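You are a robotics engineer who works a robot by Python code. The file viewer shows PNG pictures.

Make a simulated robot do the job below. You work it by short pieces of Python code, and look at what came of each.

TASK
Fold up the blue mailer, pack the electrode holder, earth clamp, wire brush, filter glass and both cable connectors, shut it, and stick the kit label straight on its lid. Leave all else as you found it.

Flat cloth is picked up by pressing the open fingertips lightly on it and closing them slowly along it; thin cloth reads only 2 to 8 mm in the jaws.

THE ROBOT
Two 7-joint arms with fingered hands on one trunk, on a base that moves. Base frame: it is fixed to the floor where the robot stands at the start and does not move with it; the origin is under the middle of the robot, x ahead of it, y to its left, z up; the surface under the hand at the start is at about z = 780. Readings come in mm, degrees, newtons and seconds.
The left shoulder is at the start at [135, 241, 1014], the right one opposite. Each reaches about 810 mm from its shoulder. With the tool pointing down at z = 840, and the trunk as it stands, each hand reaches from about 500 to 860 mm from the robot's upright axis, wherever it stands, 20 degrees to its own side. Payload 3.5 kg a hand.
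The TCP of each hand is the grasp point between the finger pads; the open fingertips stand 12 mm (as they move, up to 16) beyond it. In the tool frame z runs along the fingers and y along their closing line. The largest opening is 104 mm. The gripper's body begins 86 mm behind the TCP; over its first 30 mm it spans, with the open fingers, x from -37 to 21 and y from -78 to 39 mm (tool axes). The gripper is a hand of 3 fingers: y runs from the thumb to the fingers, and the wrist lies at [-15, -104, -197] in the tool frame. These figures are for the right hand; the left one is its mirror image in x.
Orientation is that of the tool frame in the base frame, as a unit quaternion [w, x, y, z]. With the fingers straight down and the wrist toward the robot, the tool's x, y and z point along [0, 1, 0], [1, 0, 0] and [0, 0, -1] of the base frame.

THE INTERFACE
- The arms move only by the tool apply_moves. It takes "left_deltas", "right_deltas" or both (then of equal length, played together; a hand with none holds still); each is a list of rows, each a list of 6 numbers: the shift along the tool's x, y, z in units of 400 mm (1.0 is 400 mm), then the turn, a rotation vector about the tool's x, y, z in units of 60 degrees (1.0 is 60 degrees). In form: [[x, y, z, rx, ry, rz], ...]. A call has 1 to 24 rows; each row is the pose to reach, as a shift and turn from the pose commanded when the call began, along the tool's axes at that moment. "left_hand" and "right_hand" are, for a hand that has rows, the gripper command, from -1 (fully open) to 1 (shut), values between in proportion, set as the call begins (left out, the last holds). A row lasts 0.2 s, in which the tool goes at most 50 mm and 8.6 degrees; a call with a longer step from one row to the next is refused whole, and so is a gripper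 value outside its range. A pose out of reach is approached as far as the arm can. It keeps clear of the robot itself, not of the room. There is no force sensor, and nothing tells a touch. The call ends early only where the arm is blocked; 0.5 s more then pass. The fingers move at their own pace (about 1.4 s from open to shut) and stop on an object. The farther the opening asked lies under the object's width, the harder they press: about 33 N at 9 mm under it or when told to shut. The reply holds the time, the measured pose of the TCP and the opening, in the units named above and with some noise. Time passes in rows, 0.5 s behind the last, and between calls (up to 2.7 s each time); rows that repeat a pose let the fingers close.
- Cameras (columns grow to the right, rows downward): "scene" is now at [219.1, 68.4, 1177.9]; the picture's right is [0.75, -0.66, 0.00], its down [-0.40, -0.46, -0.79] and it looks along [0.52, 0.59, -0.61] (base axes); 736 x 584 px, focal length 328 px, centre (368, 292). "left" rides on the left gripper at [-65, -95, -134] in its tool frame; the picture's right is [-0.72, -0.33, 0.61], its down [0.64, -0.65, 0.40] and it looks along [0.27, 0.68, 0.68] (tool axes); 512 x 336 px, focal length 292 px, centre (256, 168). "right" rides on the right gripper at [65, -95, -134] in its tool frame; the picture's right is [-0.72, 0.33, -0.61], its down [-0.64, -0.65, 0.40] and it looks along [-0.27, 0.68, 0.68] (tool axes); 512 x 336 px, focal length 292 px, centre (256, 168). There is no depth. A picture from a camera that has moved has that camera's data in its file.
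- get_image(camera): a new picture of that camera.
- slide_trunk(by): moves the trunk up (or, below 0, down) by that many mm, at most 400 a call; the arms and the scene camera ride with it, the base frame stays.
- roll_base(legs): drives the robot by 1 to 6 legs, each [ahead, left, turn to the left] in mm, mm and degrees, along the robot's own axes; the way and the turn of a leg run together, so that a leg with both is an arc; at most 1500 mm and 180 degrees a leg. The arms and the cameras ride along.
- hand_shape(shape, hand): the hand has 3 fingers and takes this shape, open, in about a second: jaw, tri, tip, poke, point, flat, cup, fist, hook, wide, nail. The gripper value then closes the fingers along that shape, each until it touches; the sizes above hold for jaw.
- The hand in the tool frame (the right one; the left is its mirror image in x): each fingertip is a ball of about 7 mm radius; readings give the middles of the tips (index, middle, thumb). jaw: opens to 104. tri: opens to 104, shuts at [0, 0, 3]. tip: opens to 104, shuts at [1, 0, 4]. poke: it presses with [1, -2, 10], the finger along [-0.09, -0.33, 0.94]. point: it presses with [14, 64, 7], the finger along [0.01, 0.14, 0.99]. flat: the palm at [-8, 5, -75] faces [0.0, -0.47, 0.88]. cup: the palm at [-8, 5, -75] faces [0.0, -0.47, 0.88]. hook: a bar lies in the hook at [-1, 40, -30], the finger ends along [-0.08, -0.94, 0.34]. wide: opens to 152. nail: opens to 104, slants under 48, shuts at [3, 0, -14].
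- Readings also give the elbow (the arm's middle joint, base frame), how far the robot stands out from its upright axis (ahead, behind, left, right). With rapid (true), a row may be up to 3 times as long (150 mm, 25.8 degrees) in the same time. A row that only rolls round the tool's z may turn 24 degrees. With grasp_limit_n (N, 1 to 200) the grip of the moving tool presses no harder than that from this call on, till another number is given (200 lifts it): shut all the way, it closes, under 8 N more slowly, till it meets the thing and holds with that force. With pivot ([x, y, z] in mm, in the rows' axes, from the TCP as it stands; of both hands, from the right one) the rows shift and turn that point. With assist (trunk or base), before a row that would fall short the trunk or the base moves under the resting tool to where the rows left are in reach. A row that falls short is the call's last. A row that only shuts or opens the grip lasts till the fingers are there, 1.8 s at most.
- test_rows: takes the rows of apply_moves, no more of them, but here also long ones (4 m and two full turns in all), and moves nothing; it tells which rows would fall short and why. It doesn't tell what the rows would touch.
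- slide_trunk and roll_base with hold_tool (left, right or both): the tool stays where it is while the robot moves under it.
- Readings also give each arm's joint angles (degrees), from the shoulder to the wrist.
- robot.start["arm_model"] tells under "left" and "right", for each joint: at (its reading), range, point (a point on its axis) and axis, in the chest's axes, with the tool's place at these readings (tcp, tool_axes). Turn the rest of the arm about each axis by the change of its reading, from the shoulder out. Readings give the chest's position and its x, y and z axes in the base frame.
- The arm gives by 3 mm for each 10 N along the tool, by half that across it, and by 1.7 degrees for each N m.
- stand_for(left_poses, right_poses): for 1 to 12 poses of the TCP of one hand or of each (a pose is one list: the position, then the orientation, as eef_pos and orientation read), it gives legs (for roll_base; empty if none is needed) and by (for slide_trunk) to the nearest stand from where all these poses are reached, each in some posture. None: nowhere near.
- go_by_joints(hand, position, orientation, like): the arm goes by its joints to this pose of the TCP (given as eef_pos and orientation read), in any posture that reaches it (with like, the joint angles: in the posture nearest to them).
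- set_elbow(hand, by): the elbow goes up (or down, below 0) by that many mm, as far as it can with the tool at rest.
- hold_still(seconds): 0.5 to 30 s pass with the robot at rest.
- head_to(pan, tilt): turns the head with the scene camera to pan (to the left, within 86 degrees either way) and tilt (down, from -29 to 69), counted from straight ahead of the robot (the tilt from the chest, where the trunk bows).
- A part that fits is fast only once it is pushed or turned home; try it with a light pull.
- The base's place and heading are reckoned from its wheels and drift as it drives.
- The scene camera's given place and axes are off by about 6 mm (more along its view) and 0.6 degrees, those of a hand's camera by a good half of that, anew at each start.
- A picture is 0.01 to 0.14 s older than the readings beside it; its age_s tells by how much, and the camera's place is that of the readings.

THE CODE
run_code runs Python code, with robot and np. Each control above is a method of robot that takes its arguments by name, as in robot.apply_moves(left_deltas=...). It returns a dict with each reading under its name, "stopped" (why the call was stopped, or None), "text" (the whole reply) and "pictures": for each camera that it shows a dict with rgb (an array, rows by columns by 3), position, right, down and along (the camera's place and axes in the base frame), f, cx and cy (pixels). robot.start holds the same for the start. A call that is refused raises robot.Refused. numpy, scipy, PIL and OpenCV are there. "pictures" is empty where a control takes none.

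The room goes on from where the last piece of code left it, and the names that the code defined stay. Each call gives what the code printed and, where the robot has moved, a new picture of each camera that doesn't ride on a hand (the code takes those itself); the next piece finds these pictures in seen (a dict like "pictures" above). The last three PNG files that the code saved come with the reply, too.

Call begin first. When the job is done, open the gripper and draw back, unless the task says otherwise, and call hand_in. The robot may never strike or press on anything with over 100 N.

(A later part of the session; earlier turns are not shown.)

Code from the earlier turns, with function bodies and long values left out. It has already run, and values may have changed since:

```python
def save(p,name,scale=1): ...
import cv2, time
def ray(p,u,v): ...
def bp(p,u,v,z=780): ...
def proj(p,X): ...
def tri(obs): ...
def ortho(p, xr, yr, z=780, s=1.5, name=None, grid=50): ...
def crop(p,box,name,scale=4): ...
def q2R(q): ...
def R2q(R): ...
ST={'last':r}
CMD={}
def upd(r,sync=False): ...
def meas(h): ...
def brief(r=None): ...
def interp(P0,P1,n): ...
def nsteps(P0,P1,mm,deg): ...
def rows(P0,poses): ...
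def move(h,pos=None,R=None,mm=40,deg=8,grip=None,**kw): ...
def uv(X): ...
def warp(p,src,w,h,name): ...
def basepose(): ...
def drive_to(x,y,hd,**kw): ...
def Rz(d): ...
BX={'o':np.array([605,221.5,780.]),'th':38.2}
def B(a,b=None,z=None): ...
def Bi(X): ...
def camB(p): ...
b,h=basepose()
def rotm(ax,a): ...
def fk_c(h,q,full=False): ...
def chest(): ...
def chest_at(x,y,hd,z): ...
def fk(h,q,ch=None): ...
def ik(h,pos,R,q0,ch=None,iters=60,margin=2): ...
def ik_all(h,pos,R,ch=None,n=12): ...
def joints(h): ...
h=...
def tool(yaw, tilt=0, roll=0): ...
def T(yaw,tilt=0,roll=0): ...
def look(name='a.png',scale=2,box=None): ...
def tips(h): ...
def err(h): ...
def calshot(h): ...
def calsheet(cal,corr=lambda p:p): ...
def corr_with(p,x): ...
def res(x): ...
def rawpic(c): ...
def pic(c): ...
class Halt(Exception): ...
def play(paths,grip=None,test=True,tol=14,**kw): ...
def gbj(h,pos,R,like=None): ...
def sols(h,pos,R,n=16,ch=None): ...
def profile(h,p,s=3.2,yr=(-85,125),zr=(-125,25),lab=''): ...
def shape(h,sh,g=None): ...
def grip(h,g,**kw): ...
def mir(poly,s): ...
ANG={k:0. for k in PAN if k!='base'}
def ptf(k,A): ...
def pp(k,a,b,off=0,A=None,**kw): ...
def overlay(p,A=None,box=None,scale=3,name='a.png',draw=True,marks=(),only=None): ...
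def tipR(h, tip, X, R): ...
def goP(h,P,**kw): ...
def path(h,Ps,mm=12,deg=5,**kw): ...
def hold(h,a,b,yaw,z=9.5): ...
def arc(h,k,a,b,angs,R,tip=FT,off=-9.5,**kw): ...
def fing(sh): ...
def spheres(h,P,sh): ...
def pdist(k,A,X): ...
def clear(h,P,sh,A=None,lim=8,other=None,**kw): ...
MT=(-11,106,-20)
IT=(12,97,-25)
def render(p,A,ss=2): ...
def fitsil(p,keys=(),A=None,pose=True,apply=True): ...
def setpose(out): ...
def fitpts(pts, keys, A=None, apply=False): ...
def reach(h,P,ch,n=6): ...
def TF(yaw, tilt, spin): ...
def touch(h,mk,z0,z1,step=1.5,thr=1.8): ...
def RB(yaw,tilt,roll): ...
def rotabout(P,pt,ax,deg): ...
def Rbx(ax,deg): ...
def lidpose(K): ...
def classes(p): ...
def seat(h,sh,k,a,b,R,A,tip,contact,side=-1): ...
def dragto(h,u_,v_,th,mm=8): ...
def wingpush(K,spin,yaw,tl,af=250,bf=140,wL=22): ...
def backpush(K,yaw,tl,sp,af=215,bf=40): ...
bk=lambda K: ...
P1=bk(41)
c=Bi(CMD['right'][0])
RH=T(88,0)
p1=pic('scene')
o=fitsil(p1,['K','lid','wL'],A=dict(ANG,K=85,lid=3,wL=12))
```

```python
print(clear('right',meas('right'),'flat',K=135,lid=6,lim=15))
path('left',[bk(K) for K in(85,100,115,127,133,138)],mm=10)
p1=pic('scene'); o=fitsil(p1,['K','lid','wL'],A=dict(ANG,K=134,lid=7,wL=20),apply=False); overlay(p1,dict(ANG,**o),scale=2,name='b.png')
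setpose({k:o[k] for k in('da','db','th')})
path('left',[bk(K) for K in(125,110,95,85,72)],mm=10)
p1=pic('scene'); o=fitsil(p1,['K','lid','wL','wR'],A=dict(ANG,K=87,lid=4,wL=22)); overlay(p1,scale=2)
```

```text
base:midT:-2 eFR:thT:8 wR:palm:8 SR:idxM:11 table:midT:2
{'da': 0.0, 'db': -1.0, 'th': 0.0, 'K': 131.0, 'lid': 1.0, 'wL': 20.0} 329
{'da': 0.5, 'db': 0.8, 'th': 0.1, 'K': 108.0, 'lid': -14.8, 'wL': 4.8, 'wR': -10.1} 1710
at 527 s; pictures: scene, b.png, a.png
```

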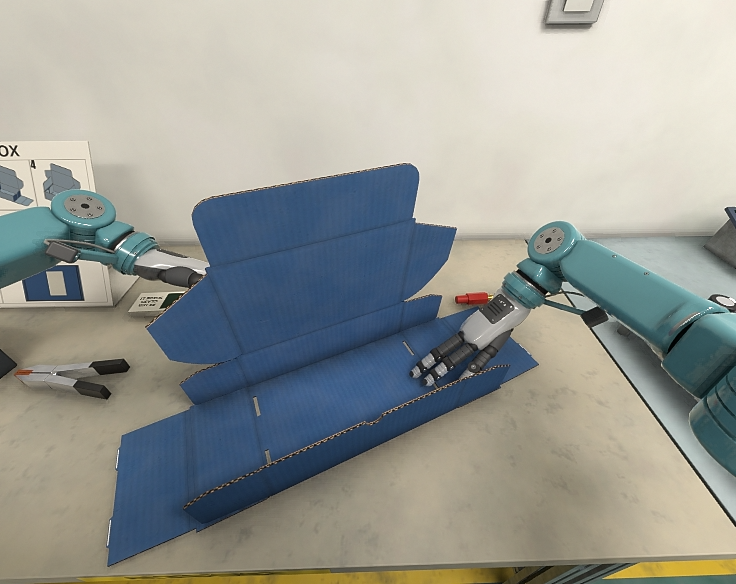

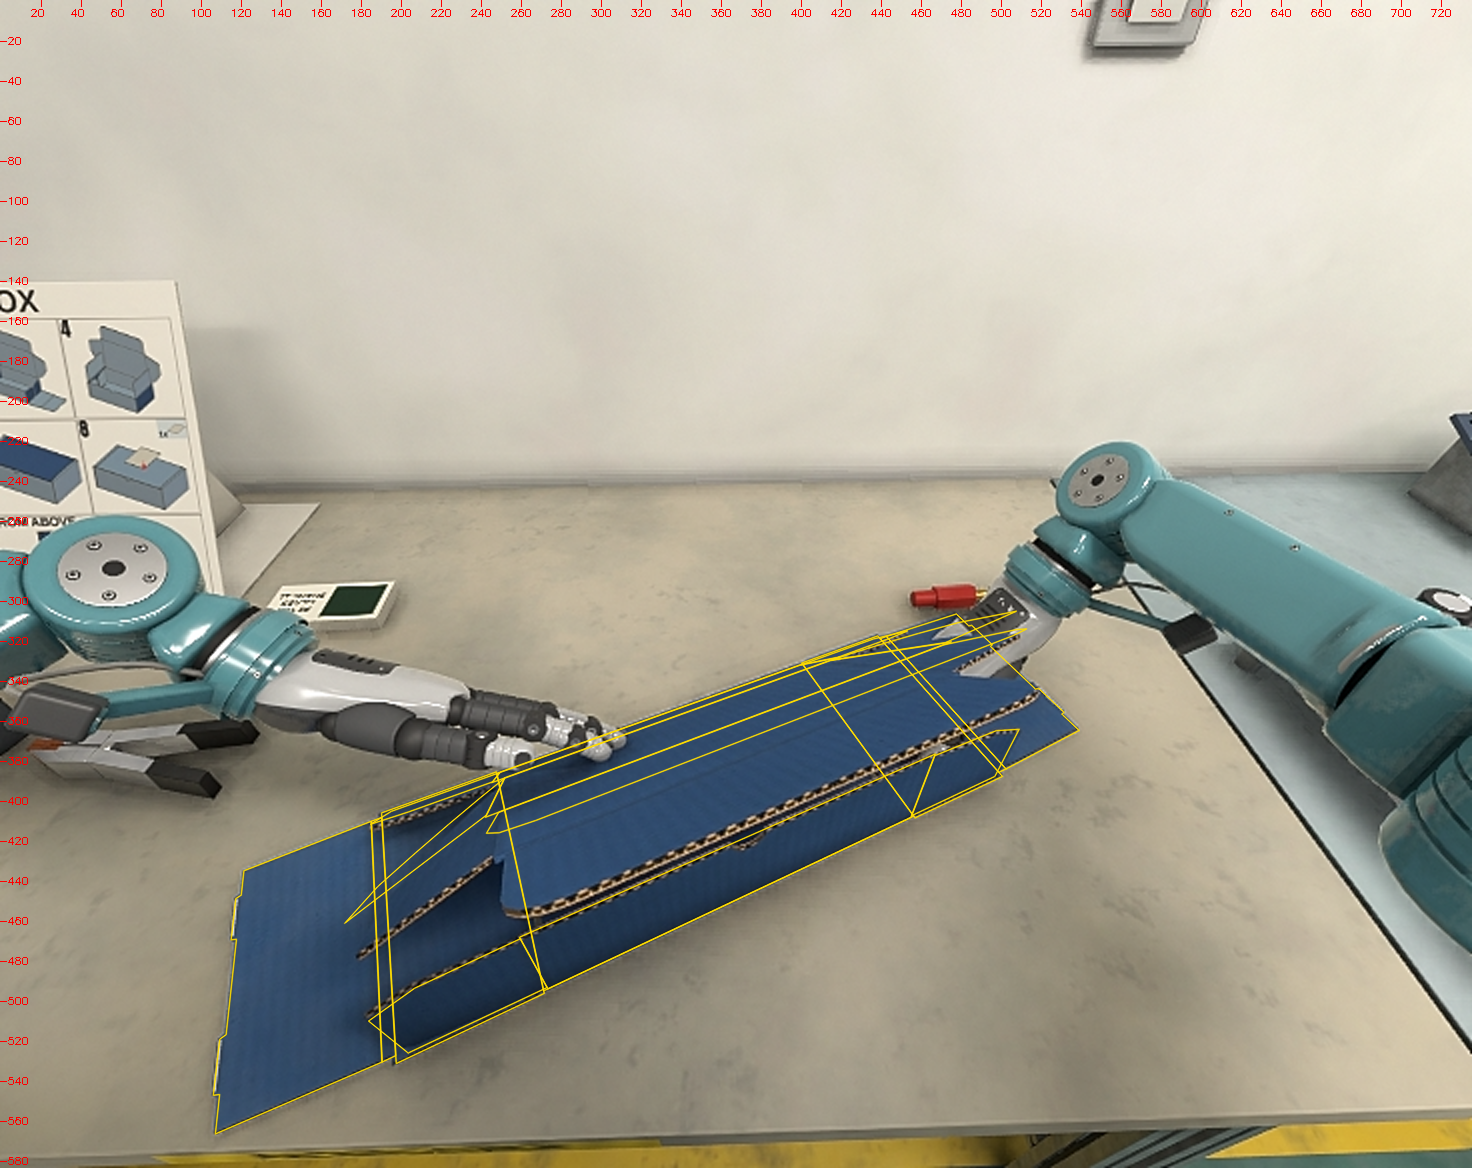

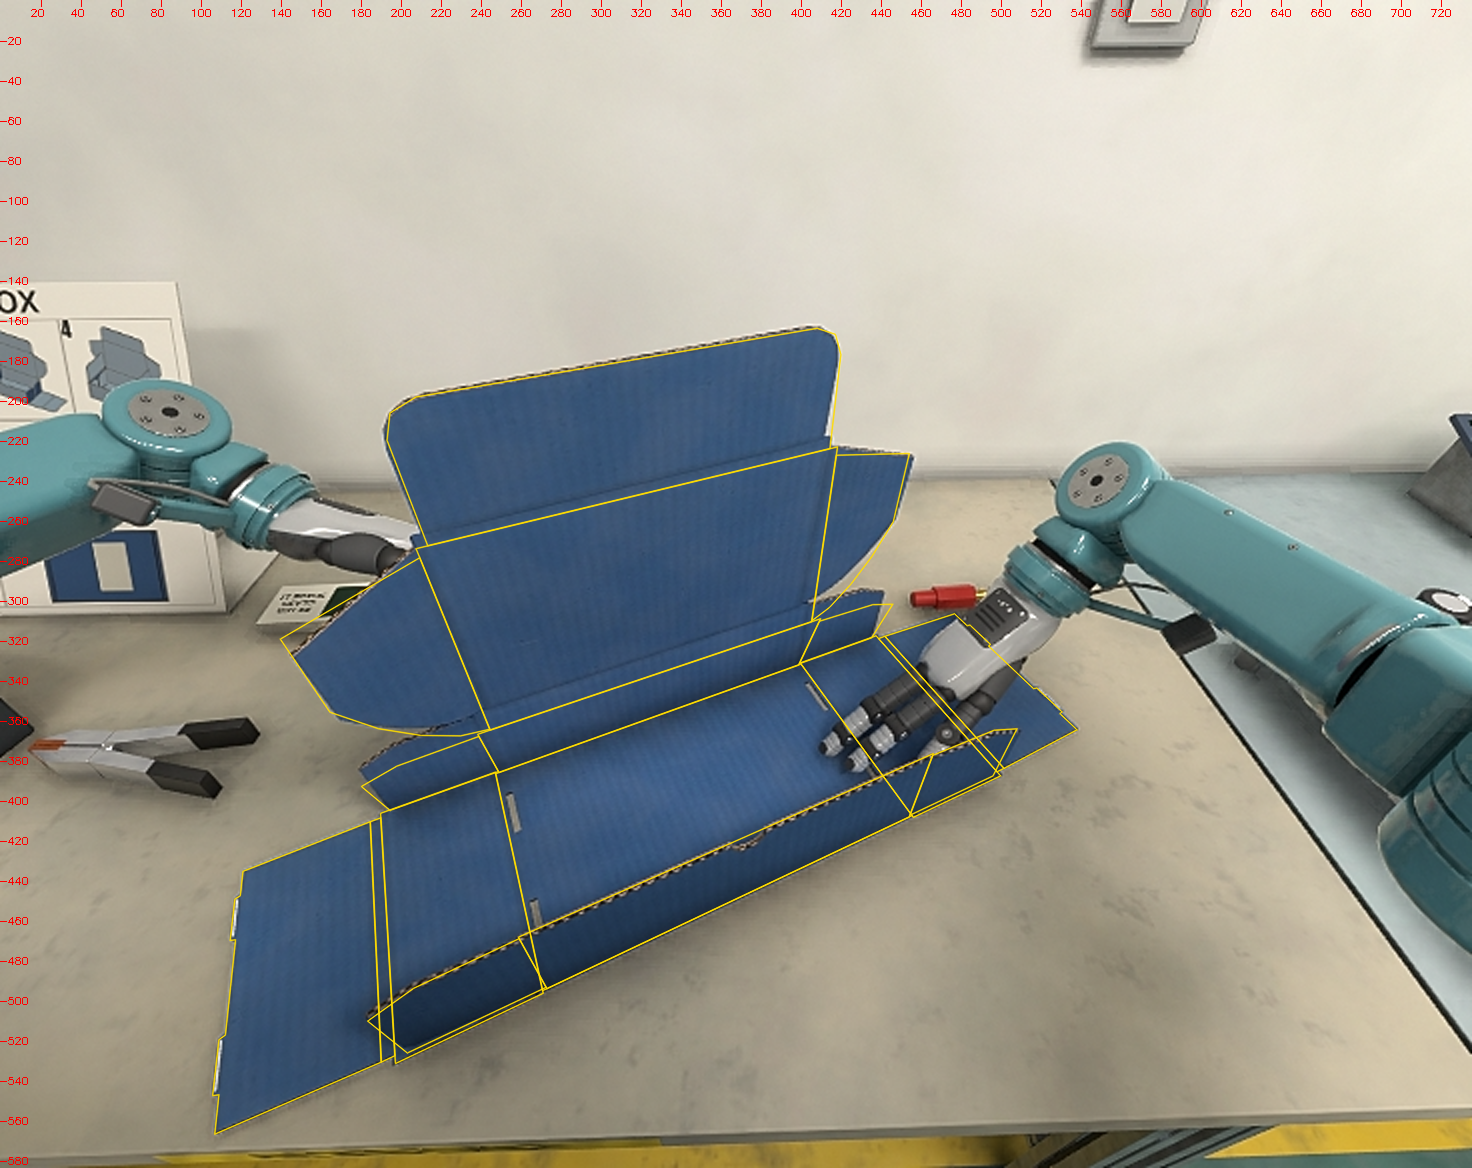

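```python
def fitsil(p,keys=(),A=None,pose=True,apply=True,prior=0.05):
    A=dict(A or ANG); box,tab=classes(p); ks=(['da','db','th'] if pose else [])+list(keys)
    m0=render(p,A)>0.5; near=cv2.dilate(m0.astype(np.uint8),np.ones((81,81),np.uint8))>0
    box=box&near;tab=tab&near; val=(box|tab).astype(np.float32); tgt=box.astype(np.float32)
    sc=np.array([0.3 if k in('th','roll','pitch') else 1 if k in('da','db','dz') else 1.0 for k in ks]); x0=np.array([A.get(k,0.) for k in ks],float)
    def R_(x,sg):
        m=render(p,dict(A,**dict(zip(ks,x0+x*sc)))).astype(np.float32); d=(m-tgt)*val
        if sg: d=cv2.GaussianBlur(d,(0,0),sg)
        return d[near]
    x=np.zeros(len(ks))
    for sg,h_,its in((10,4,4),(4,2,4),(1.5,1,5)):
        for it in range(its):
            r0=R_(x,sg); J=np.stack([(R_(x+h_*e,sg)-R_(x-h_*e,sg))/(2*h_) for e in np.eye(len(ks))],1)
            dx=-np.linalg.solve(J.T@J+prior*np.eye(len(ks)),J.T@r0+prior*x)
            for s in(2,1,0.5,0.25):
                r1=R_(x+s*dx,sg)
                if r1@r1<r0@r0: x=x+s*dx;break
            else: break
    out=dict(zip(ks,np.round(x0+x*sc,1).tolist())); print(out,round(float(np.abs(R_(x,0)).sum())))
    if apply: setpose(out)
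    return out
ANG.update(K=92,lid=5,wL=22,wR=0)
fitpts([(p1,'K',164,-130.5,403,301),(p1,'K',164,130.5,236,357),(p1,'lid',321,-122.5,415,218),(p1,'lid',321,122.5,206,266),(p1,'eKL',144,207,179,384),(p1,'eKR',144,-207,441,295),(p1,'wL',292,194,143,328),(p1,'wR',292,-194,456,227)],['K','lid','wL','wR','eKL','eKR'],apply=True)
t0=time.time();fitsil(p1,['K','lid','wL','wR','tuck'],apply=False);print(time.time()-t0)
overlay(p1,box=(90,140,560,580),scale=3)
```

```text
{'K': 97.1, 'lid': -0.9, 'wL': 23.4, 'wR': 0.6, 'eKL': -0.4, 'eKR': -2.2} [ 1.8  0.1 -0.3 -0.6  0.3  0.2 -0.2  1.6 -0.1  0.  -0.   0.   2.2 -1.8  0.9 -1. ]
{'da': -0.2, 'db': 0.2, 'th': 0.1, 'K': 96.6, 'lid': 0.4, 'wL': 22.1, 'wR': 0.8, 'tuck': 1.7} 695
1.754106044769287
at 527 s; pictures: a.png
```

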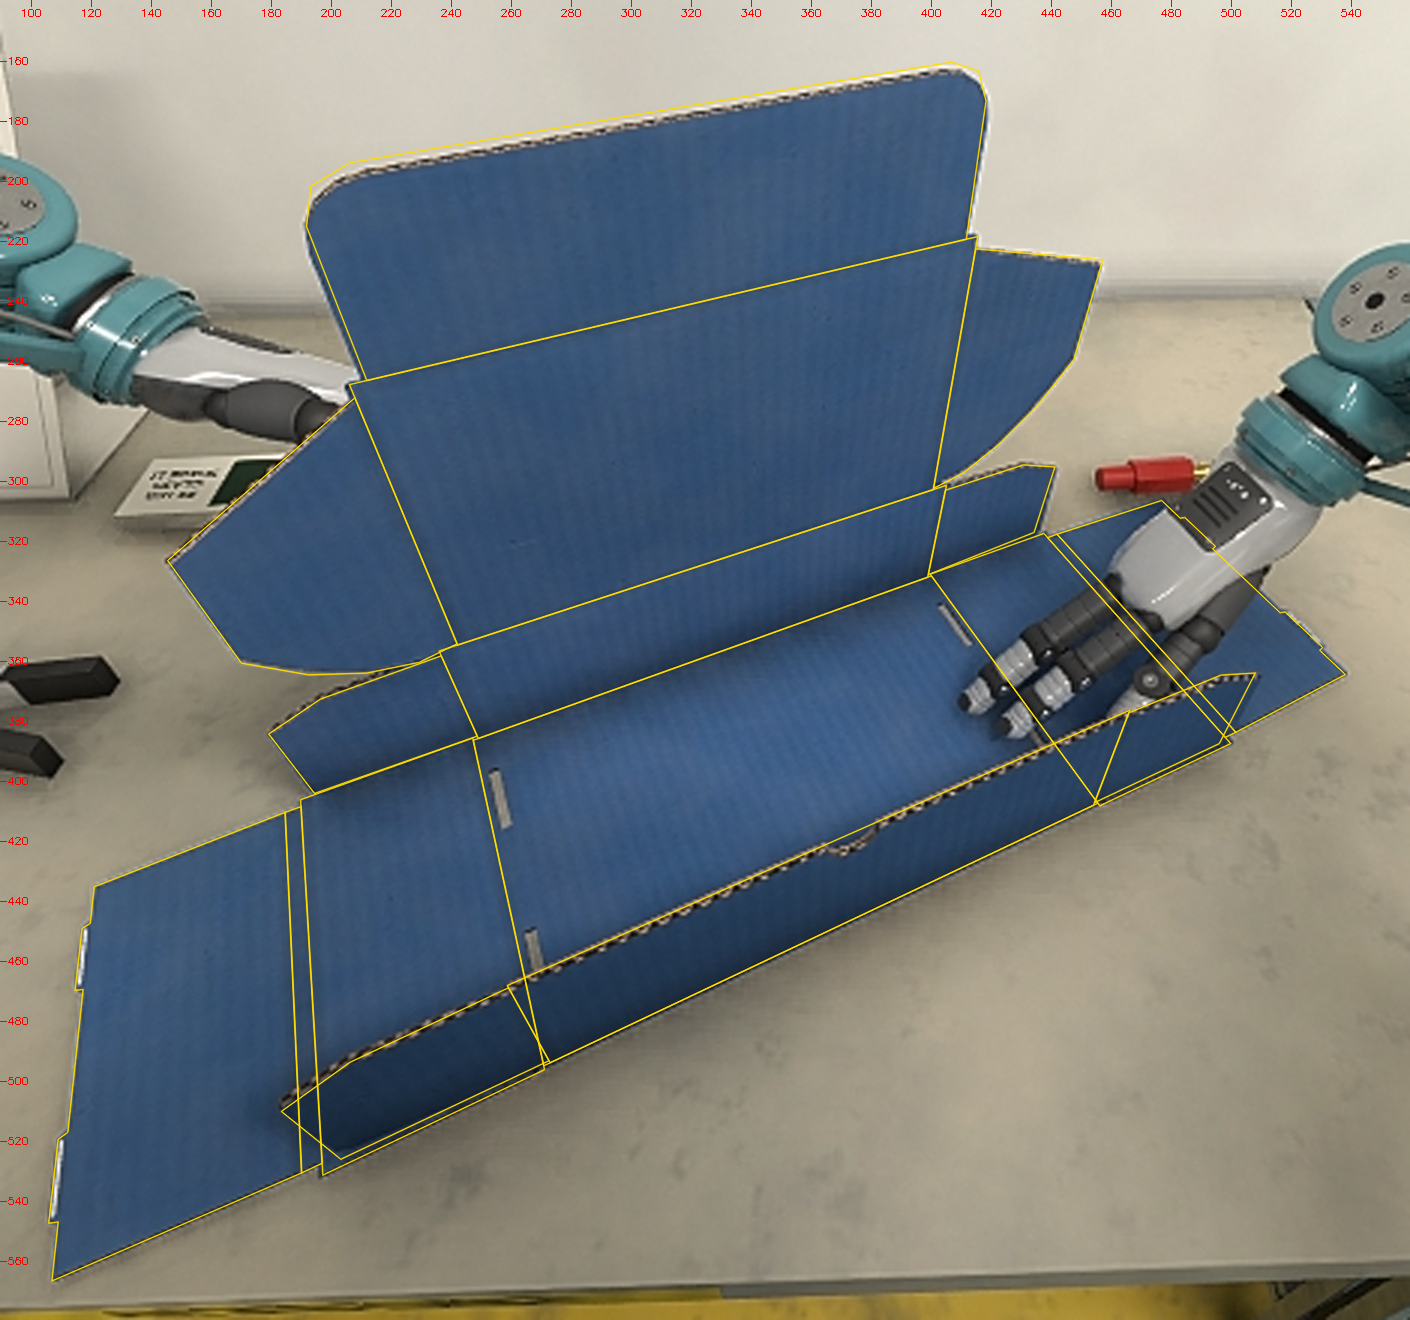

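```python
ANG.update(K=96.8,lid=0,wL=22.5,wR=0,eKL=0,eKR=0,tuck=1)
def wingpinch(h,k,A,roll,af=268,bf=168,tl=0):
    s=1 if k=='wL' else -1
    Rk,t=ptf(k,A); Rw=Rz(BX['th'])@Rk
    y=-Rw[:,2]; z=-Rw[:,0]*np.cos(np.radians(roll))-s*Rw[:,1]*np.sin(np.radians(roll)); R=np.array([np.cross(y,z),y,z]).T@rotm([1,0,0],np.radians(-tl))
    return (B(pp(k,af,s*bf,-1.5,A=A)),R)
for roll in(20,35,50):
    for w in(22,0,-22):
        A=dict(ANG,wL=w,K=92); P=wingpinch('left','wL',A,roll); s_=ik_all('left',*P,n=8); q,e=ik('left',*P,joints('left'))
        print(roll,w,q.round(),round(e,1),clear('left',P,0.9,A,lim=10),[(round(m),q_.round().tolist()) for m,q_ in s_[:1]])
```

```text
20 22 [ 143.   64. -101.  142.   84. -110.  140.] 34.1 wL:thT:-6 []
20 0 [100.  81. -55. 142.  77. -99. 101.] 28.3 wL:thT:-6 []
20 -22 [ 94.  95. -55. 142.  79. -73.  75.] 0.0 wL:thT:-6 [(2, [130.0, 94.0, -90.0, 142.0, -101.0, 76.0, -106.0])]
35 22 [  6. 121.  32. 142.  85. -81. 141.] 65.7 wL:thT:-6 []
35 0 [ 72. 103. -37. 142.  80. -65.  98.] 42.2 wL:thT:-6 []
35 -22 [ 80. 110. -53. 141.  86. -44.  72.] 0.2 wL:thT:-6 [(3, [-14.0, 71.0, 56.0, 141.0, 81.0, -72.0, 68.0])]
50 22 [ 30. 145. -35. 142. 162.   8.  40.] 103.5 wL:thT:-6 []
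50 0 [ 30. 145. -41. 142. 105.  14.  80.] 48.4 wL:thT:-6 []
50 -22 [ 60. 122. -53. 139. 117. -11.  44.] 0.1 wL:thT:-6 [(5, [85.0, 115.0, -69.0, 139.0, 99.0, -25.0, 59.0])]
at 527 s; pictures: none, as the robot has not moved
```

```python
P=CMD['left']; P1=(B(Bi(P[0])+[0,170,30]),P[1]); print([clear('left',x,'flat',lim=6) for x in interp(P,P1,5)])
path('left',[P1],mm=20)
P2=(B(Bi(P1[0])+[-60,30,190]),T(-100,0)); path('left',[P2],mm=25,deg=6); brief()
path('right',[tipR('right',MT,(-12,-112,40),RH),tipR('right',MT,(-20,-230,150),RH),tipR('right',MT,(-130,-230,260),T(60,-10))],mm=25)
shape('left','jaw',0); shape('right','jaw',-1)
b,h=basepose(); print([ (Rz(-np.degrees(h))@(CMD[x][0]-b)).round() for x in('left','right')])
p1=pic('scene'); fitsil(p1,['K','lid','wL']); overlay(p1,scale=1.5)
```

```text
['', '', '', '', '']
t=531.7 stop=None base=[152.8, 116.9, 7.5]
 left: [396.1, 608.3, 1079.0] q=[-0.002, 0.945, 0.328, 0.002] w=95.9 flat j=[105.2, 103.2, -43.6, 103.2, 133.8, -107.7, -37.6] el=[151.6, 665.9, 1076.0]
 right: [746.0, 152.5, 765.1] q=[-0.005, -0.381, 0.924, 0.02] w=0.0 flat j=[93.7, 4.3, -83.0, 32.5, 117.3, -90.0, -101.5] el=[597.4, -55.5, 997.5]
Traceback (most recent call last):
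  File "code73", line 5, in <module>
    path('right',[tipR('right',MT,(-12,-112,40),RH),tipR('right',MT,(-20,-230,150),RH),tipR('right',MT,(-130,-230,260),T(60,-10))],mm=25)
    ~~~~^^^^^^^^^^^^^^^^^^^^^^^^^^^^^^^^^^^^^^^^^^^^^^^^^^^^^^^^^^^^^^^^^^^^^^^^^^^^^^^^^^^^^^^^^^^^^^^^^^^^^^^^^^^^^^^^^^^^^^^^^^^^^^^^^
  File "code21", line 7, in path
    return play({h:out},**kw)
  File "code16", line 10, in play
    raise Halt('REACH: '+t['text'][:700])
Halt: REACH: right hand would fall short: row 5, 6, 7, 8, 9, 10, 11 (row 5: the arm is stretched; short by 9.0 mm and 0.0 degrees; another posture of the arm reaches the last pose; with assist the robot looks for a place from which the rows are in reach)
right fingertips at the last pose, as now bent (base frame): [[675.0, 49.0, 1045.0], [694.0, 64.0, 1037.0], [658.0, 7.0, 1074.0]]
at 532 s; pictures: scene
```

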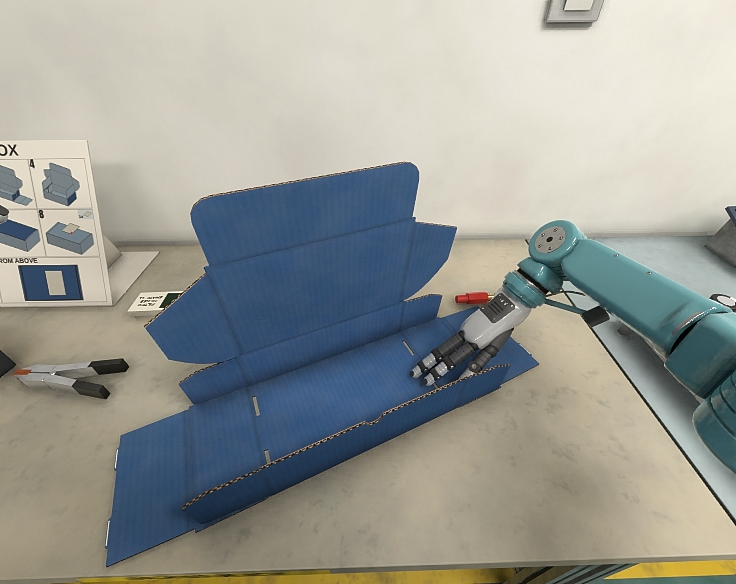

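```python
path('right',[tipR('right',MT,(-12,-110,40),RH),tipR('right',MT,(-15,-120,125),T(80,0)),tipR('right',MT,(-150,-170,260),T(45,-10))],mm=25)
shape('left','jaw',0); shape('right','jaw',-1)
b,h=basepose(); loc={x:(Rz(-np.degrees(h))@(CMD[x][0]-b)) for x in('left','right')}; print(loc)
p1=pic('scene'); fitsil(p1,['K','lid','wL']); overlay(p1,scale=1.5)
def check_drive(x,y,hd,shapes,n=8):
    b,h=basepose(); h=np.degrees(h); out=set()
    steps=[(b+(np.array([x,y,0])-b)*t,h) for t in np.linspace(0,1,n)]+[(np.array([x,y,0]),h+(hd-h)*t) for t in np.linspace(0,1,n)]
    for b2,h2 in steps:
        for hn in('left','right'):
            Rr=Rz(h2-h); c=clear(hn,(b2+Rr@(CMD[hn][0]-b),Rr@CMD[hn][1]),shapes[hn],lim=50)
            if c: out.add(hn+' '+c)
    return out
P=B(-570,0,0); print(uv(P),check_drive(P[0],P[1],BX['th'],{'left':0,'right':-1}))
```

```text
{'left': array([ 304.1,  454.3, 1079.3]), 'right': array([ 456.5, -197.1, 1038.7])}
{'da': -0.3, 'db': -3.4, 'th': 0.2, 'K': 95.5, 'lid': 1.7, 'wL': 22.3} 304
[ 168. -199.  780.] set()
at 540 s; pictures: scene, a.png
```

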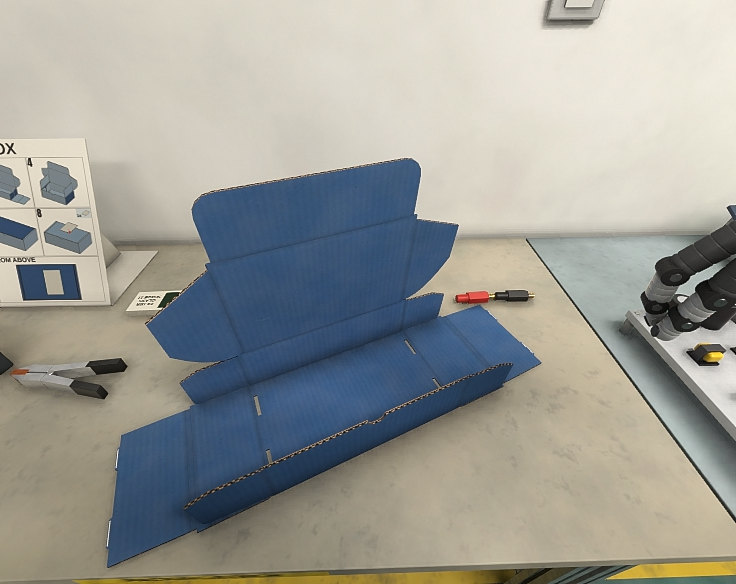

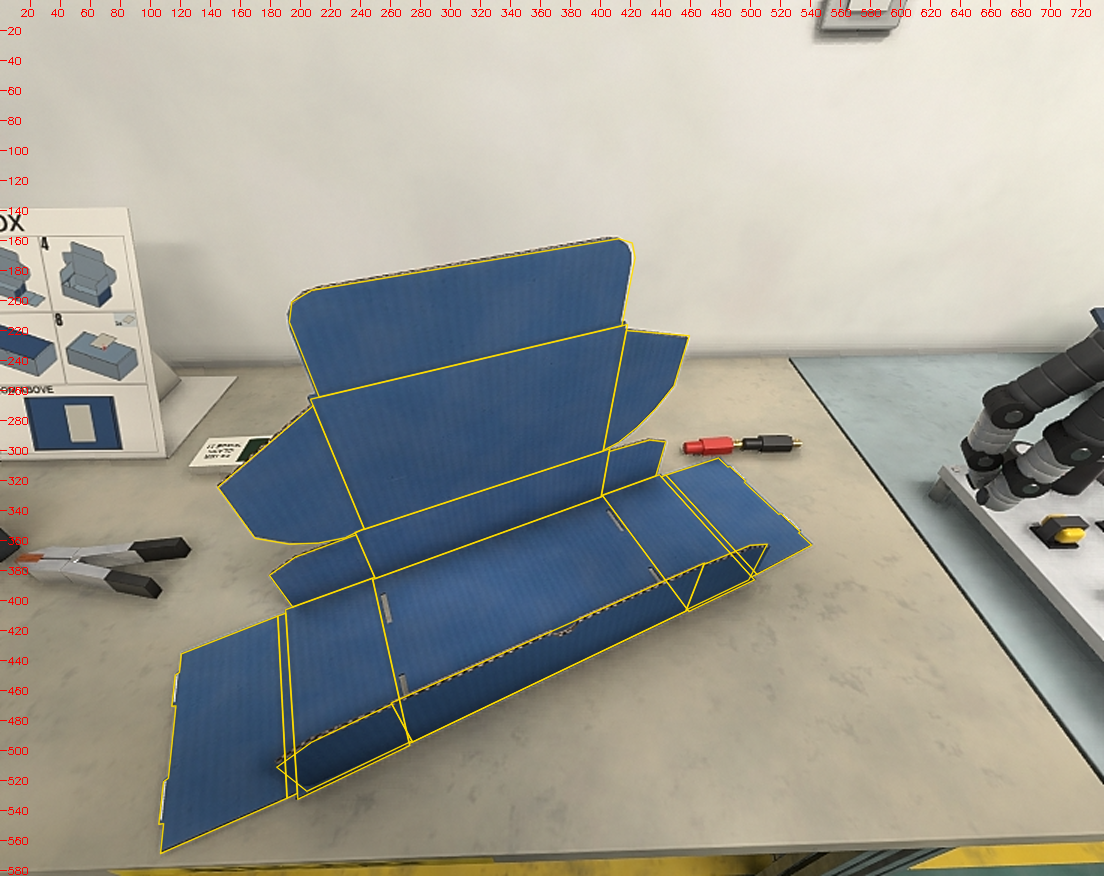

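```python
upd(robot.slide_trunk(by=50),True)
P=B(-580,0,0); drive_to(P[0],P[1],BX['th']); upd(robot.head_to(pan=0,tilt=40)); brief(); print(ST['last']['chest position'])
p1=pic('scene'); fitsil(p1,['K','lid','wL']); overlay(p1,scale=2)
for roll in(20,35,50):
    for w in(22,0,-22):
        A=dict(ANG,wL=w,K=92); P=wingpinch('left','wL',A,roll); q,e=ik('left',*P,joints('left'))
        print(roll,w,q.round(),round(e,1),clear('left',P,0.9,A,lim=10))
```

```text
t=545.8 stop=None base=[228.5, -120.2, 48.1]
 left: [96.9, 405.7, 1129.7] q=[-0.001, 0.773, 0.635, 0.0] w=51.6 jaw j=[84.0, 104.3, -32.2, 101.3, 135.1, -102.6, -41.7] el=[-141.5, 271.9, 1152.0]
 right: [681.5, 81.0, 1086.8] q=[0.032, -0.371, 0.925, -0.079] w=103.9 jaw j=[97.4, 42.9, -43.8, 101.1, 107.7, -107.6, -20.2] el=[773.3, -159.5, 1107.3]
[282.4, -64.0, 1112.8]
{'da': -3.1, 'db': -1.9, 'th': 0.0, 'K': 95.6, 'lid': 1.7, 'wL': 22.8} 495
20 22 [ 79.  38. -53. 106.  41. -88.  80.] 0.0 wL:thT:-6
20 0 [ 81.  40. -52.  95.  57. -72.  51.] 0.0 wL:thT:-6
20 -22 [ 84.  35. -49.  76.  75. -71.  16.] 0.0 wL:thT:-6
35 22 [ 74.  46. -52. 110.  43. -70.  88.] 0.0 wL:thT:-6
35 0 [ 78.  46. -52.  94.  70. -57.  51.] 0.0 wL:thT:-6
35 -22 [ 82.  35. -47.  68.  90. -68.  10.] 0.0 wL:thT:-6
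50 22 [ 68.  53. -53. 112.  41. -50.  98.] 0.1 wL:thT:-6
50 0 [ 74.  50. -54.  91.  86. -42.  45.] 0.0 wL:thT:-6
50 -22 [ 79.  33. -44.  58. 104. -68.   3.] 0.1 wL:thT:-6
at 546 s; pictures: scene, a.png
```

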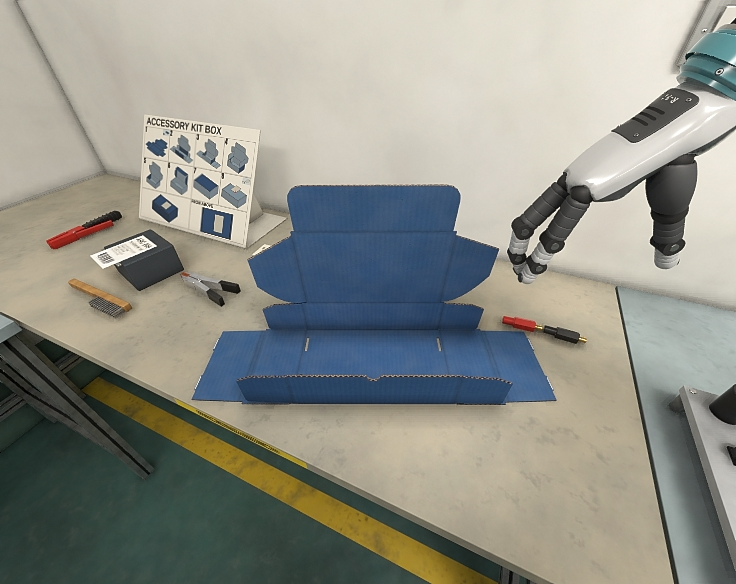

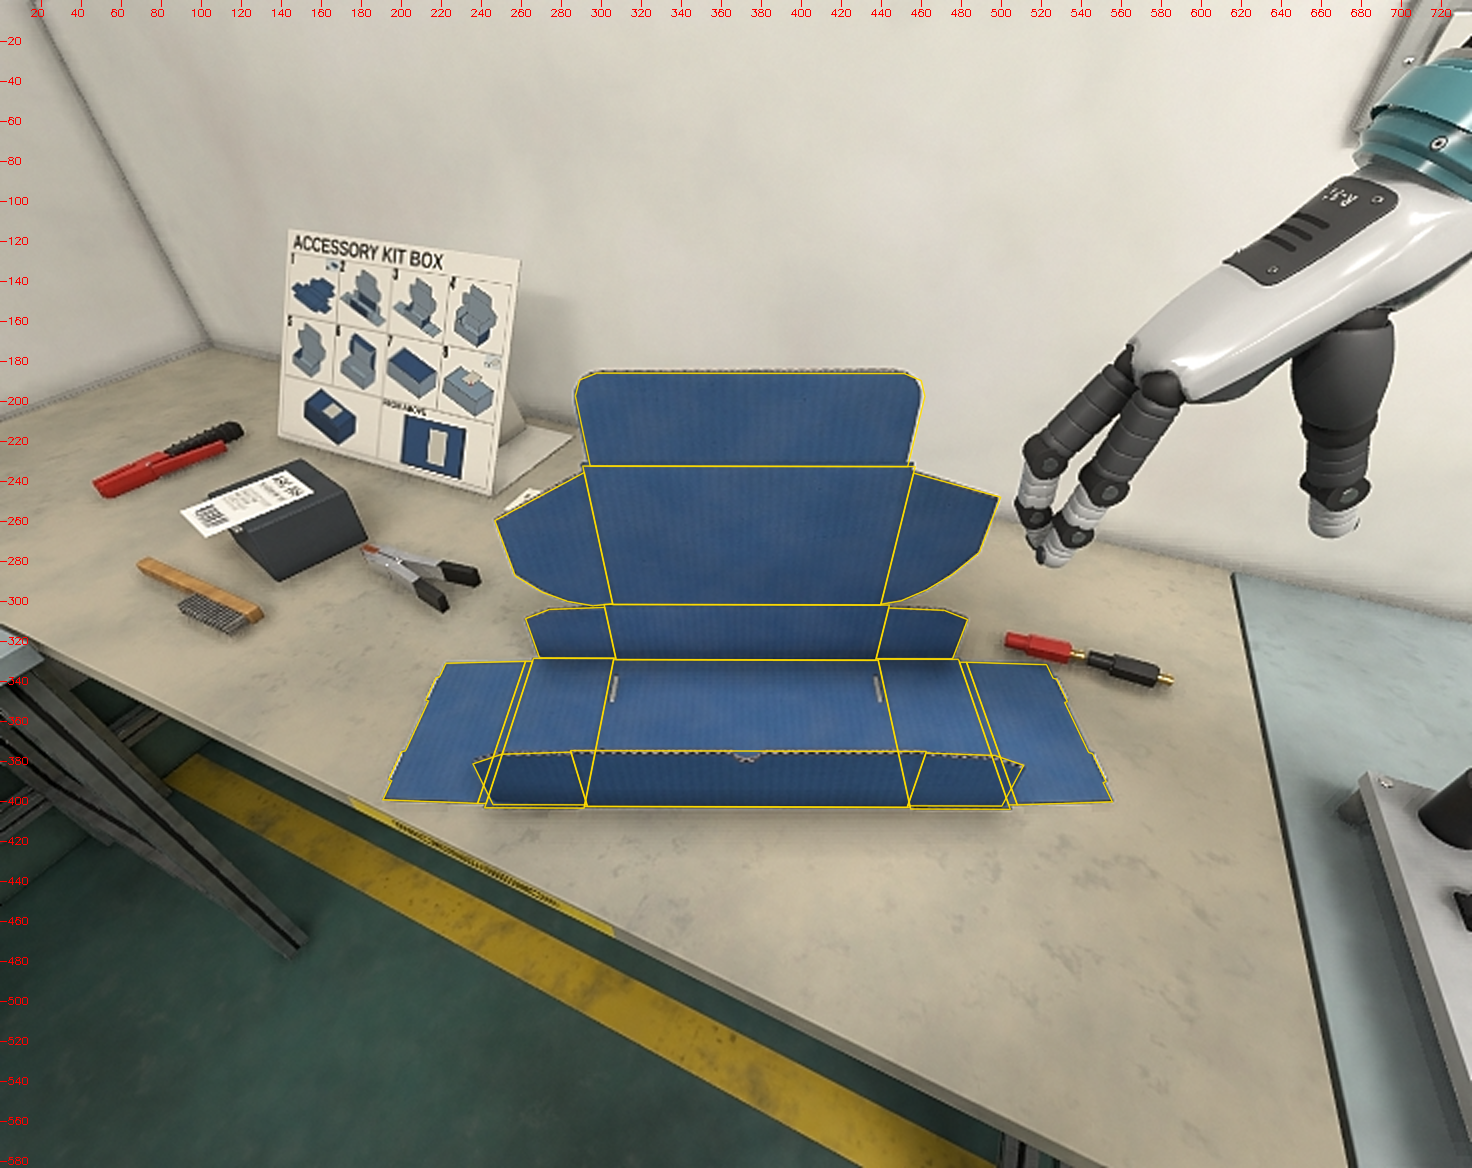

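```python
def holdbase(h,a=-8,b=None,yaw=78,z=6):
    s=1 if h=='right' else -1; b=-25*s if b is None else b; R=T(s*yaw); o='left' if h=='right' else 'right'
    print('hold clearance',clear(h,(B(a,b,14),R),-1,lim=12),'|',clear(h,(B(a,b,125),R),-1,lim=12))
    path(h,[(B(a-10,b,max(125,min(200,Bi(CMD[h][0])[2]))),R),(B(a,b,110),R),(B(a,b,22),R)],mm=30,deg=8,grip={h:-1}); move(h,B(a,b,z),mm=5); print(err(h))
holdbase('right')
P=wingpinch('left','wL',ANG,25); Pa=(P[0]-P[1][:,2]*70,P[1])
q,e=ik('left',*Pa,[79,38,-53,106,41,-88,80]); print(q,e)
path('left',[(B(-80,260,330),T(-40,0)),Pa],mm=35,deg=8,grip={'left':0.3}); brief()
path('left',[P],mm=12)
p1=pic('scene'); overlay(p1,box=(200,150,400,350),scale=4); save(pic('left'),'b.png',2)
```

```text
hold clearance base:midT:-0 table:midT:3 | tuck:wrist:11
(array([0.1, 2. , 6.7]), array([ 1.2, -0.4, -0. ]))
[ 79.4  46.  -45.6 116.2  45.9 -88.3  83. ] 0.09223888959526211
t=555.0 stop=None base=[228.5, -120.2, 48.1]
 left: [481.3, 454.2, 1029.0] q=[0.247, 0.171, 0.954, 0.017] w=37.1 jaw j=[79.3, 46.0, -45.0, 116.6, 46.1, -88.6, 82.9] el=[104.5, 408.0, 1034.7]
 right: [623.7, 286.8, 794.4] q=[-0.002, -0.313, 0.95, 0.012] w=94.2 jaw j=[71.2, 20.0, -61.8, 77.2, 77.9, -64.6, -33.9] el=[703.2, -68.5, 964.5]
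at 559 s; pictures: scene, a.png, b.png
```

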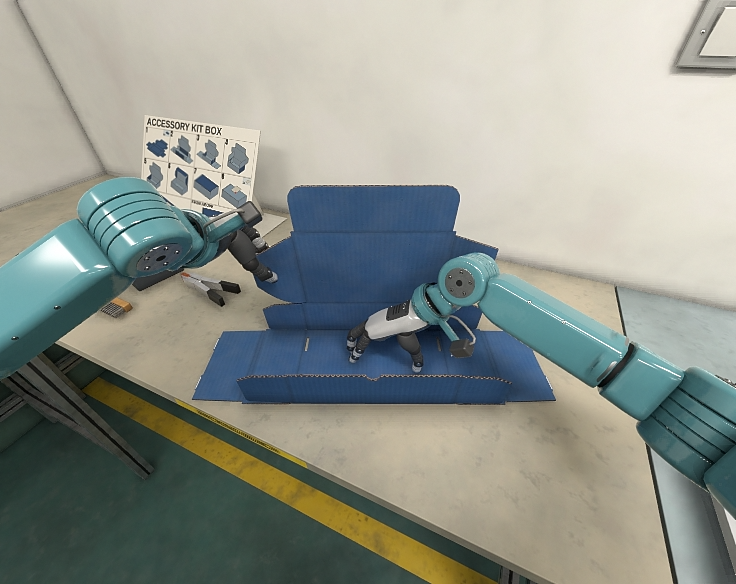

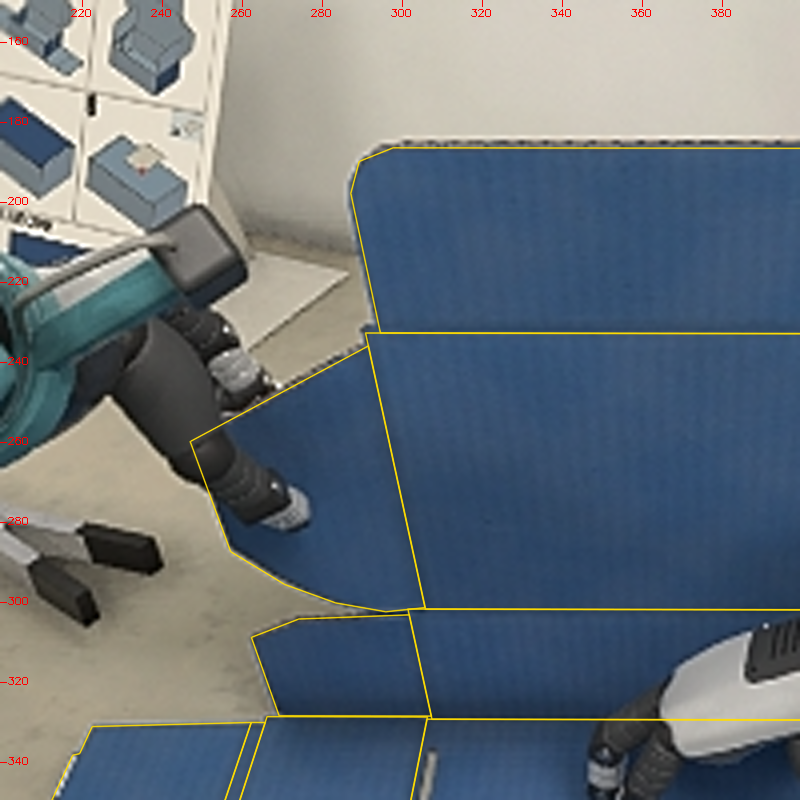

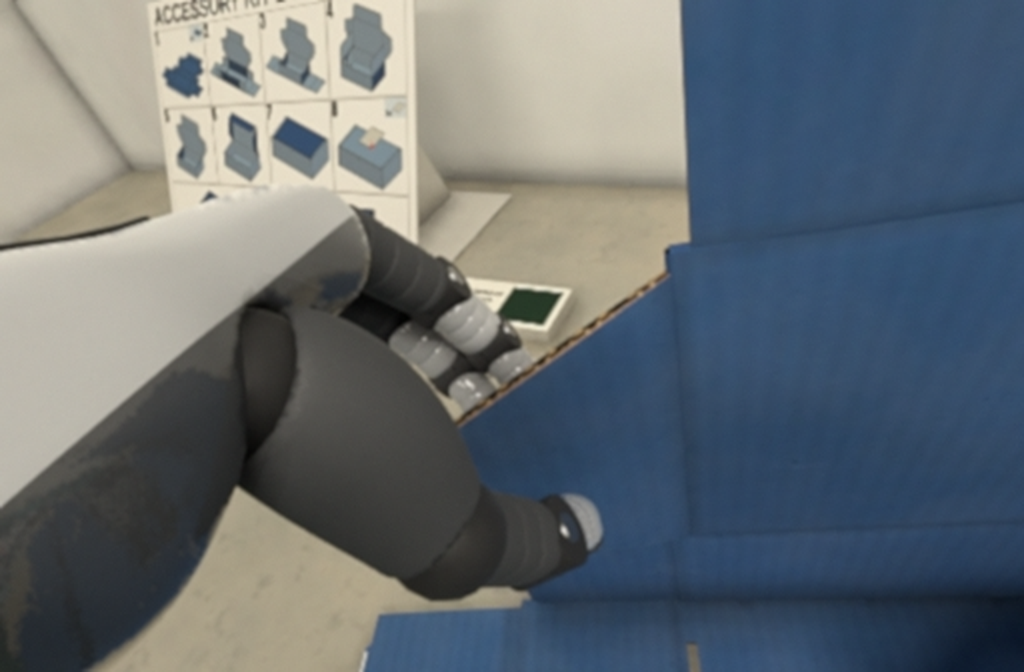

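```python
grip('left',1); upd(robot.hold_still(seconds=0.5)); print(tips('left'))
seq=[dict(ANG,wL=w,K=k,lid=l) for w,k,l in[(10,95,1),(0,94,1),(-12,93,1),(-28,92,1)]]
path('left',[wingpinch('left','wL',A,25) for A in seq],mm=6,deg=3)
p1=pic('scene'); o=fitsil(p1,['K','lid','wL'],A=seq[-1],apply=False); overlay(p1,dict(ANG,**o),box=(200,150,560,420),scale=3,name='b.png')
path('left',[wingpinch('left','wL',dict(ANG,wL=-6,K=91,lid=0),25)],mm=6,deg=3)
grip('left',0.3); P=CMD['left']; path('left',[(P[0]-P[1][:,2]*75,P[1])],mm=15)
p1=pic('scene'); o=fitsil(p1,['K','lid','wL'],A=dict(ANG,wL=0,K=91)); overlay(p1,box=(200,150,560,420),scale=3.5)
```

```text
[[ 52.1 159.1 184.4]
 [ 46.3 175.6 177.1]
 [ 38.9 160.9 182.9]]
{'da': 1.8, 'db': 0.1, 'th': -0.3, 'K': 92.6, 'lid': 0.7, 'wL': -24.0} 767
{'da': 0.9, 'db': 1.1, 'th': 0.3, 'K': 91.1, 'lid': 1.8, 'wL': -7.0} 851
at 581 s; pictures: scene, b.png, a.png
```

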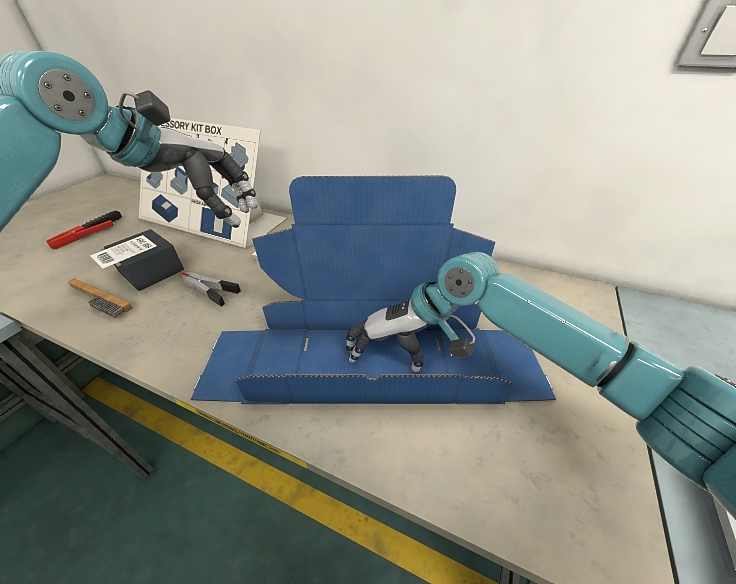

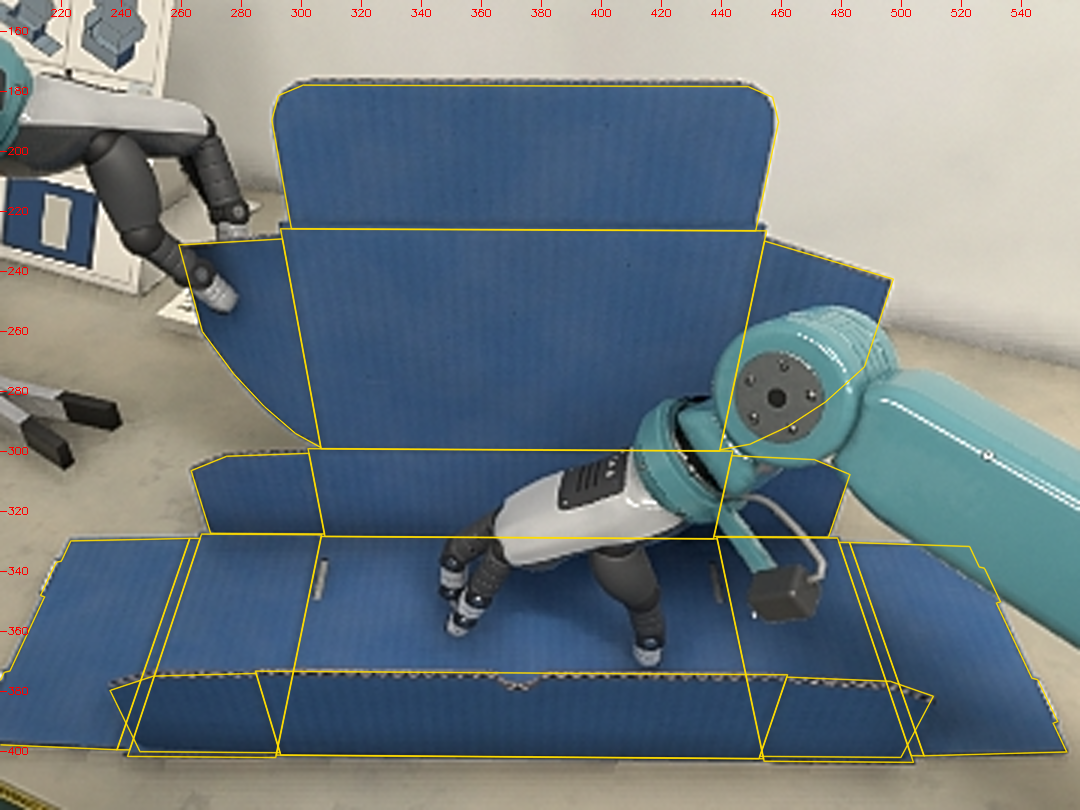

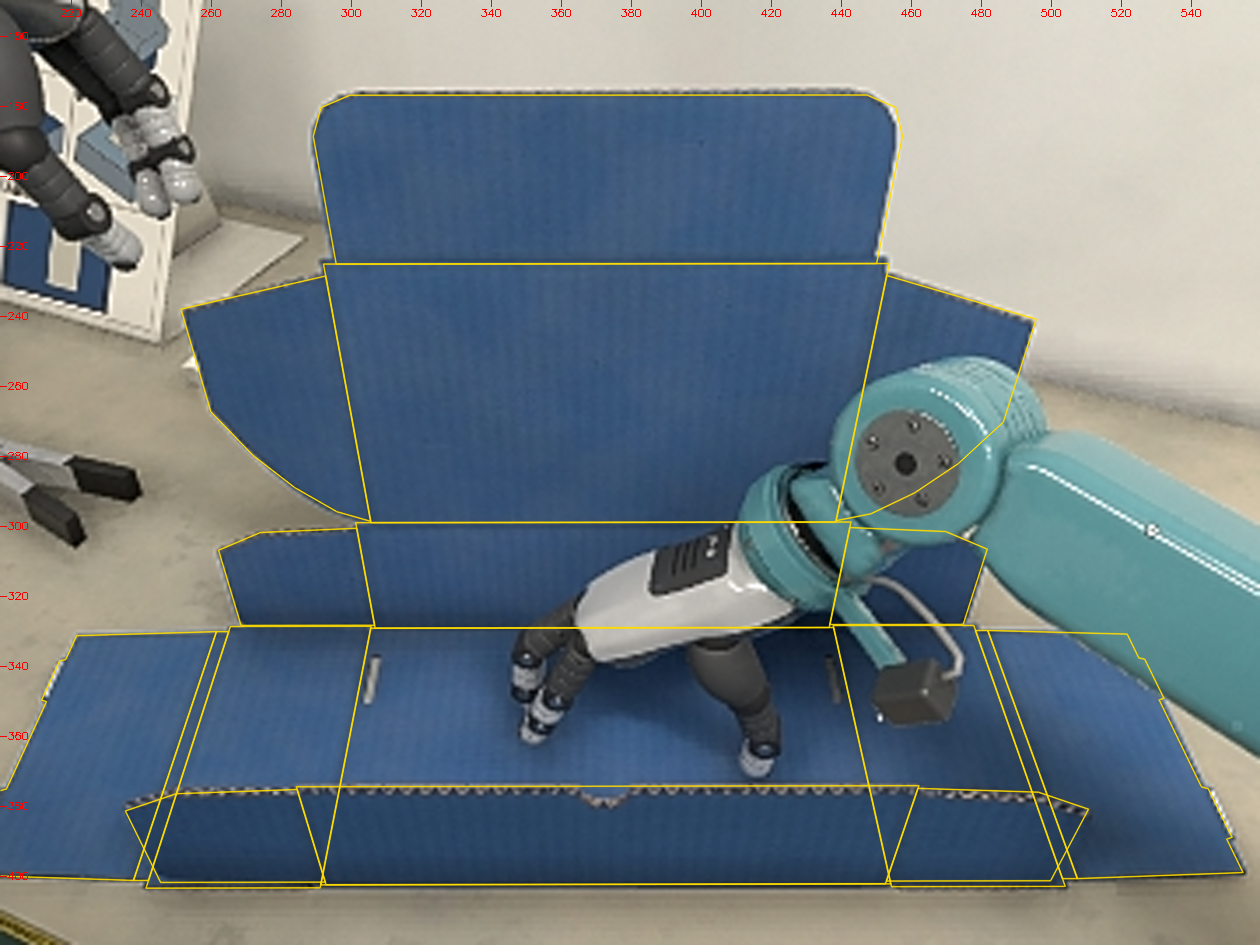

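```python
def earpose(h,k,x,yaw,tl=0,r_=58,zz=38):
    s=1 if k[2]=='L' else -1; f=1 if k[1]=='K' else -1; A=dict(ANG,**{k:x})
    tip=IT if f>0 and x<60 else MT
    return seat(h,'flat',k,f*(81.5+zz),s*(130.5+r_),T(-s*yaw,tl),A,tip,[k])
def eararc(h,k,x,yaw,tl=0,r_=56,zz=38):
    # the leading fingertip is put at radius r_ on the ear's outer face
    s=1 if k[2]=='L' else -1; f=1 if k[1]=='K' else -1; A=dict(ANG,**{k:x}); R=T(-s*yaw,tl)
    Rk,t=ptf(k,A); n=Rz(BX['th'])@Rk[:,2]; m=np.array([-1,1,1] if h=='left' else [1,1,1])
    d=[(R@(np.array(tp)*m))@n for tp in(IT,MT)]; w=1/(1+np.exp((d[0]-d[1])/3)); tip=np.array(IT)*(1-w)+np.array(MT)*w
    return seat(h,'flat',k,f*(81.5+zz),s*(130.5+r_),R,A,tip,[k])
q=joints('left')
for k,yaws in(('eKL',[(0,100),(20,100),(40,98),(60,95),(80,90),(100,85),(122,80)]),('eFL',[(0,72),(20,75),(40,80),(60,85),(80,88),(100,90),(122,90)])):
    for x,yaw in yaws:
        o=eararc('left',k,x,yaw); q,e=ik('left',*o[0],q); print(k,x,o[1:],q.round(),round(e,1),clear('left',o[0],'flat',**{k:x},lim=-5,other=(CMD['right'],-1)))
```

```text
eKL 0 ('idxT', 'eKL', array([120., 187.]), 'table', 29) [  90.   16.  -54.    8.   90.  -91. -110.] 60.8 
eKL 20 ('idxT', 'eKL', array([120., 187.]), 'SL', 25) [  90.   16.  -54.    8.   91.  -92. -111.] 45.8 
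eKL 40 ('idxT', 'eKL', array([120., 188.]), 'SL', 24) [  89.   16.  -55.    8.   92.  -92. -109.] 25.4 
eKL 60 ('idxT', 'eKL', array([122., 196.]), 'SL', 25) [  90.   15.  -54.    4.   92.  -92. -109.] 2.9 
eKL 80 ('midT', 'eKL', array([119., 183.]), 'SL', 27) [  89.   14.  -53.    4.   92.  -94. -104.] 29.1 
eKL 100 ('midT', 'eKL', array([119., 186.]), 'base', 28) [ 88.  13. -52.   4.  92. -94. -99.] 47.9 
eKL 122 ('midT', 'eKL', array([119., 186.]), 'base', 28) [ 88.  11. -51.   4.  91. -92. -93.] 60.0 
eFL 0 ('midT', 'eFL', array([-119.,  186.]), 'SL', 30) [  81.   24.  -46.    4.   93. -107.  -98.] 141.3 
eFL 20 ('midT', 'eFL', array([-119.,  187.]), 'SL', 29) [  83.   23.  -45.    4.   90. -106.  -99.] 122.6 
eFL 40 ('midT', 'eFL', array([-119.,  187.]), 'SL', 30) [  84.   21.  -44.    4.   87. -104. -101.] 101.2 
eFL 60 ('midT', 'eFL', array([-119.,  187.]), 'SL', 30) [  86.   18.  -43.    4.   85. -103. -103.] 82.9 
eFL 80 ('midT', 'eFL', array([-119.,  187.]), 'SL', 31) [  87.   16.  -43.    4.   83. -102. -103.] 72.6 
eFL 100 ('midT', 'eFL', array([-119.,  190.]), 'F', 30) [  87.   13.  -42.    4.   82. -100. -103.] 66.4 
eFL 122 ('idxT', 'eFL', array([-121.,  182.]), 'F', 21) [  87.   10.  -41.    4.   80.  -97. -100.] 61.7
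at 581 s; pictures: none, as the robot has not moved
```

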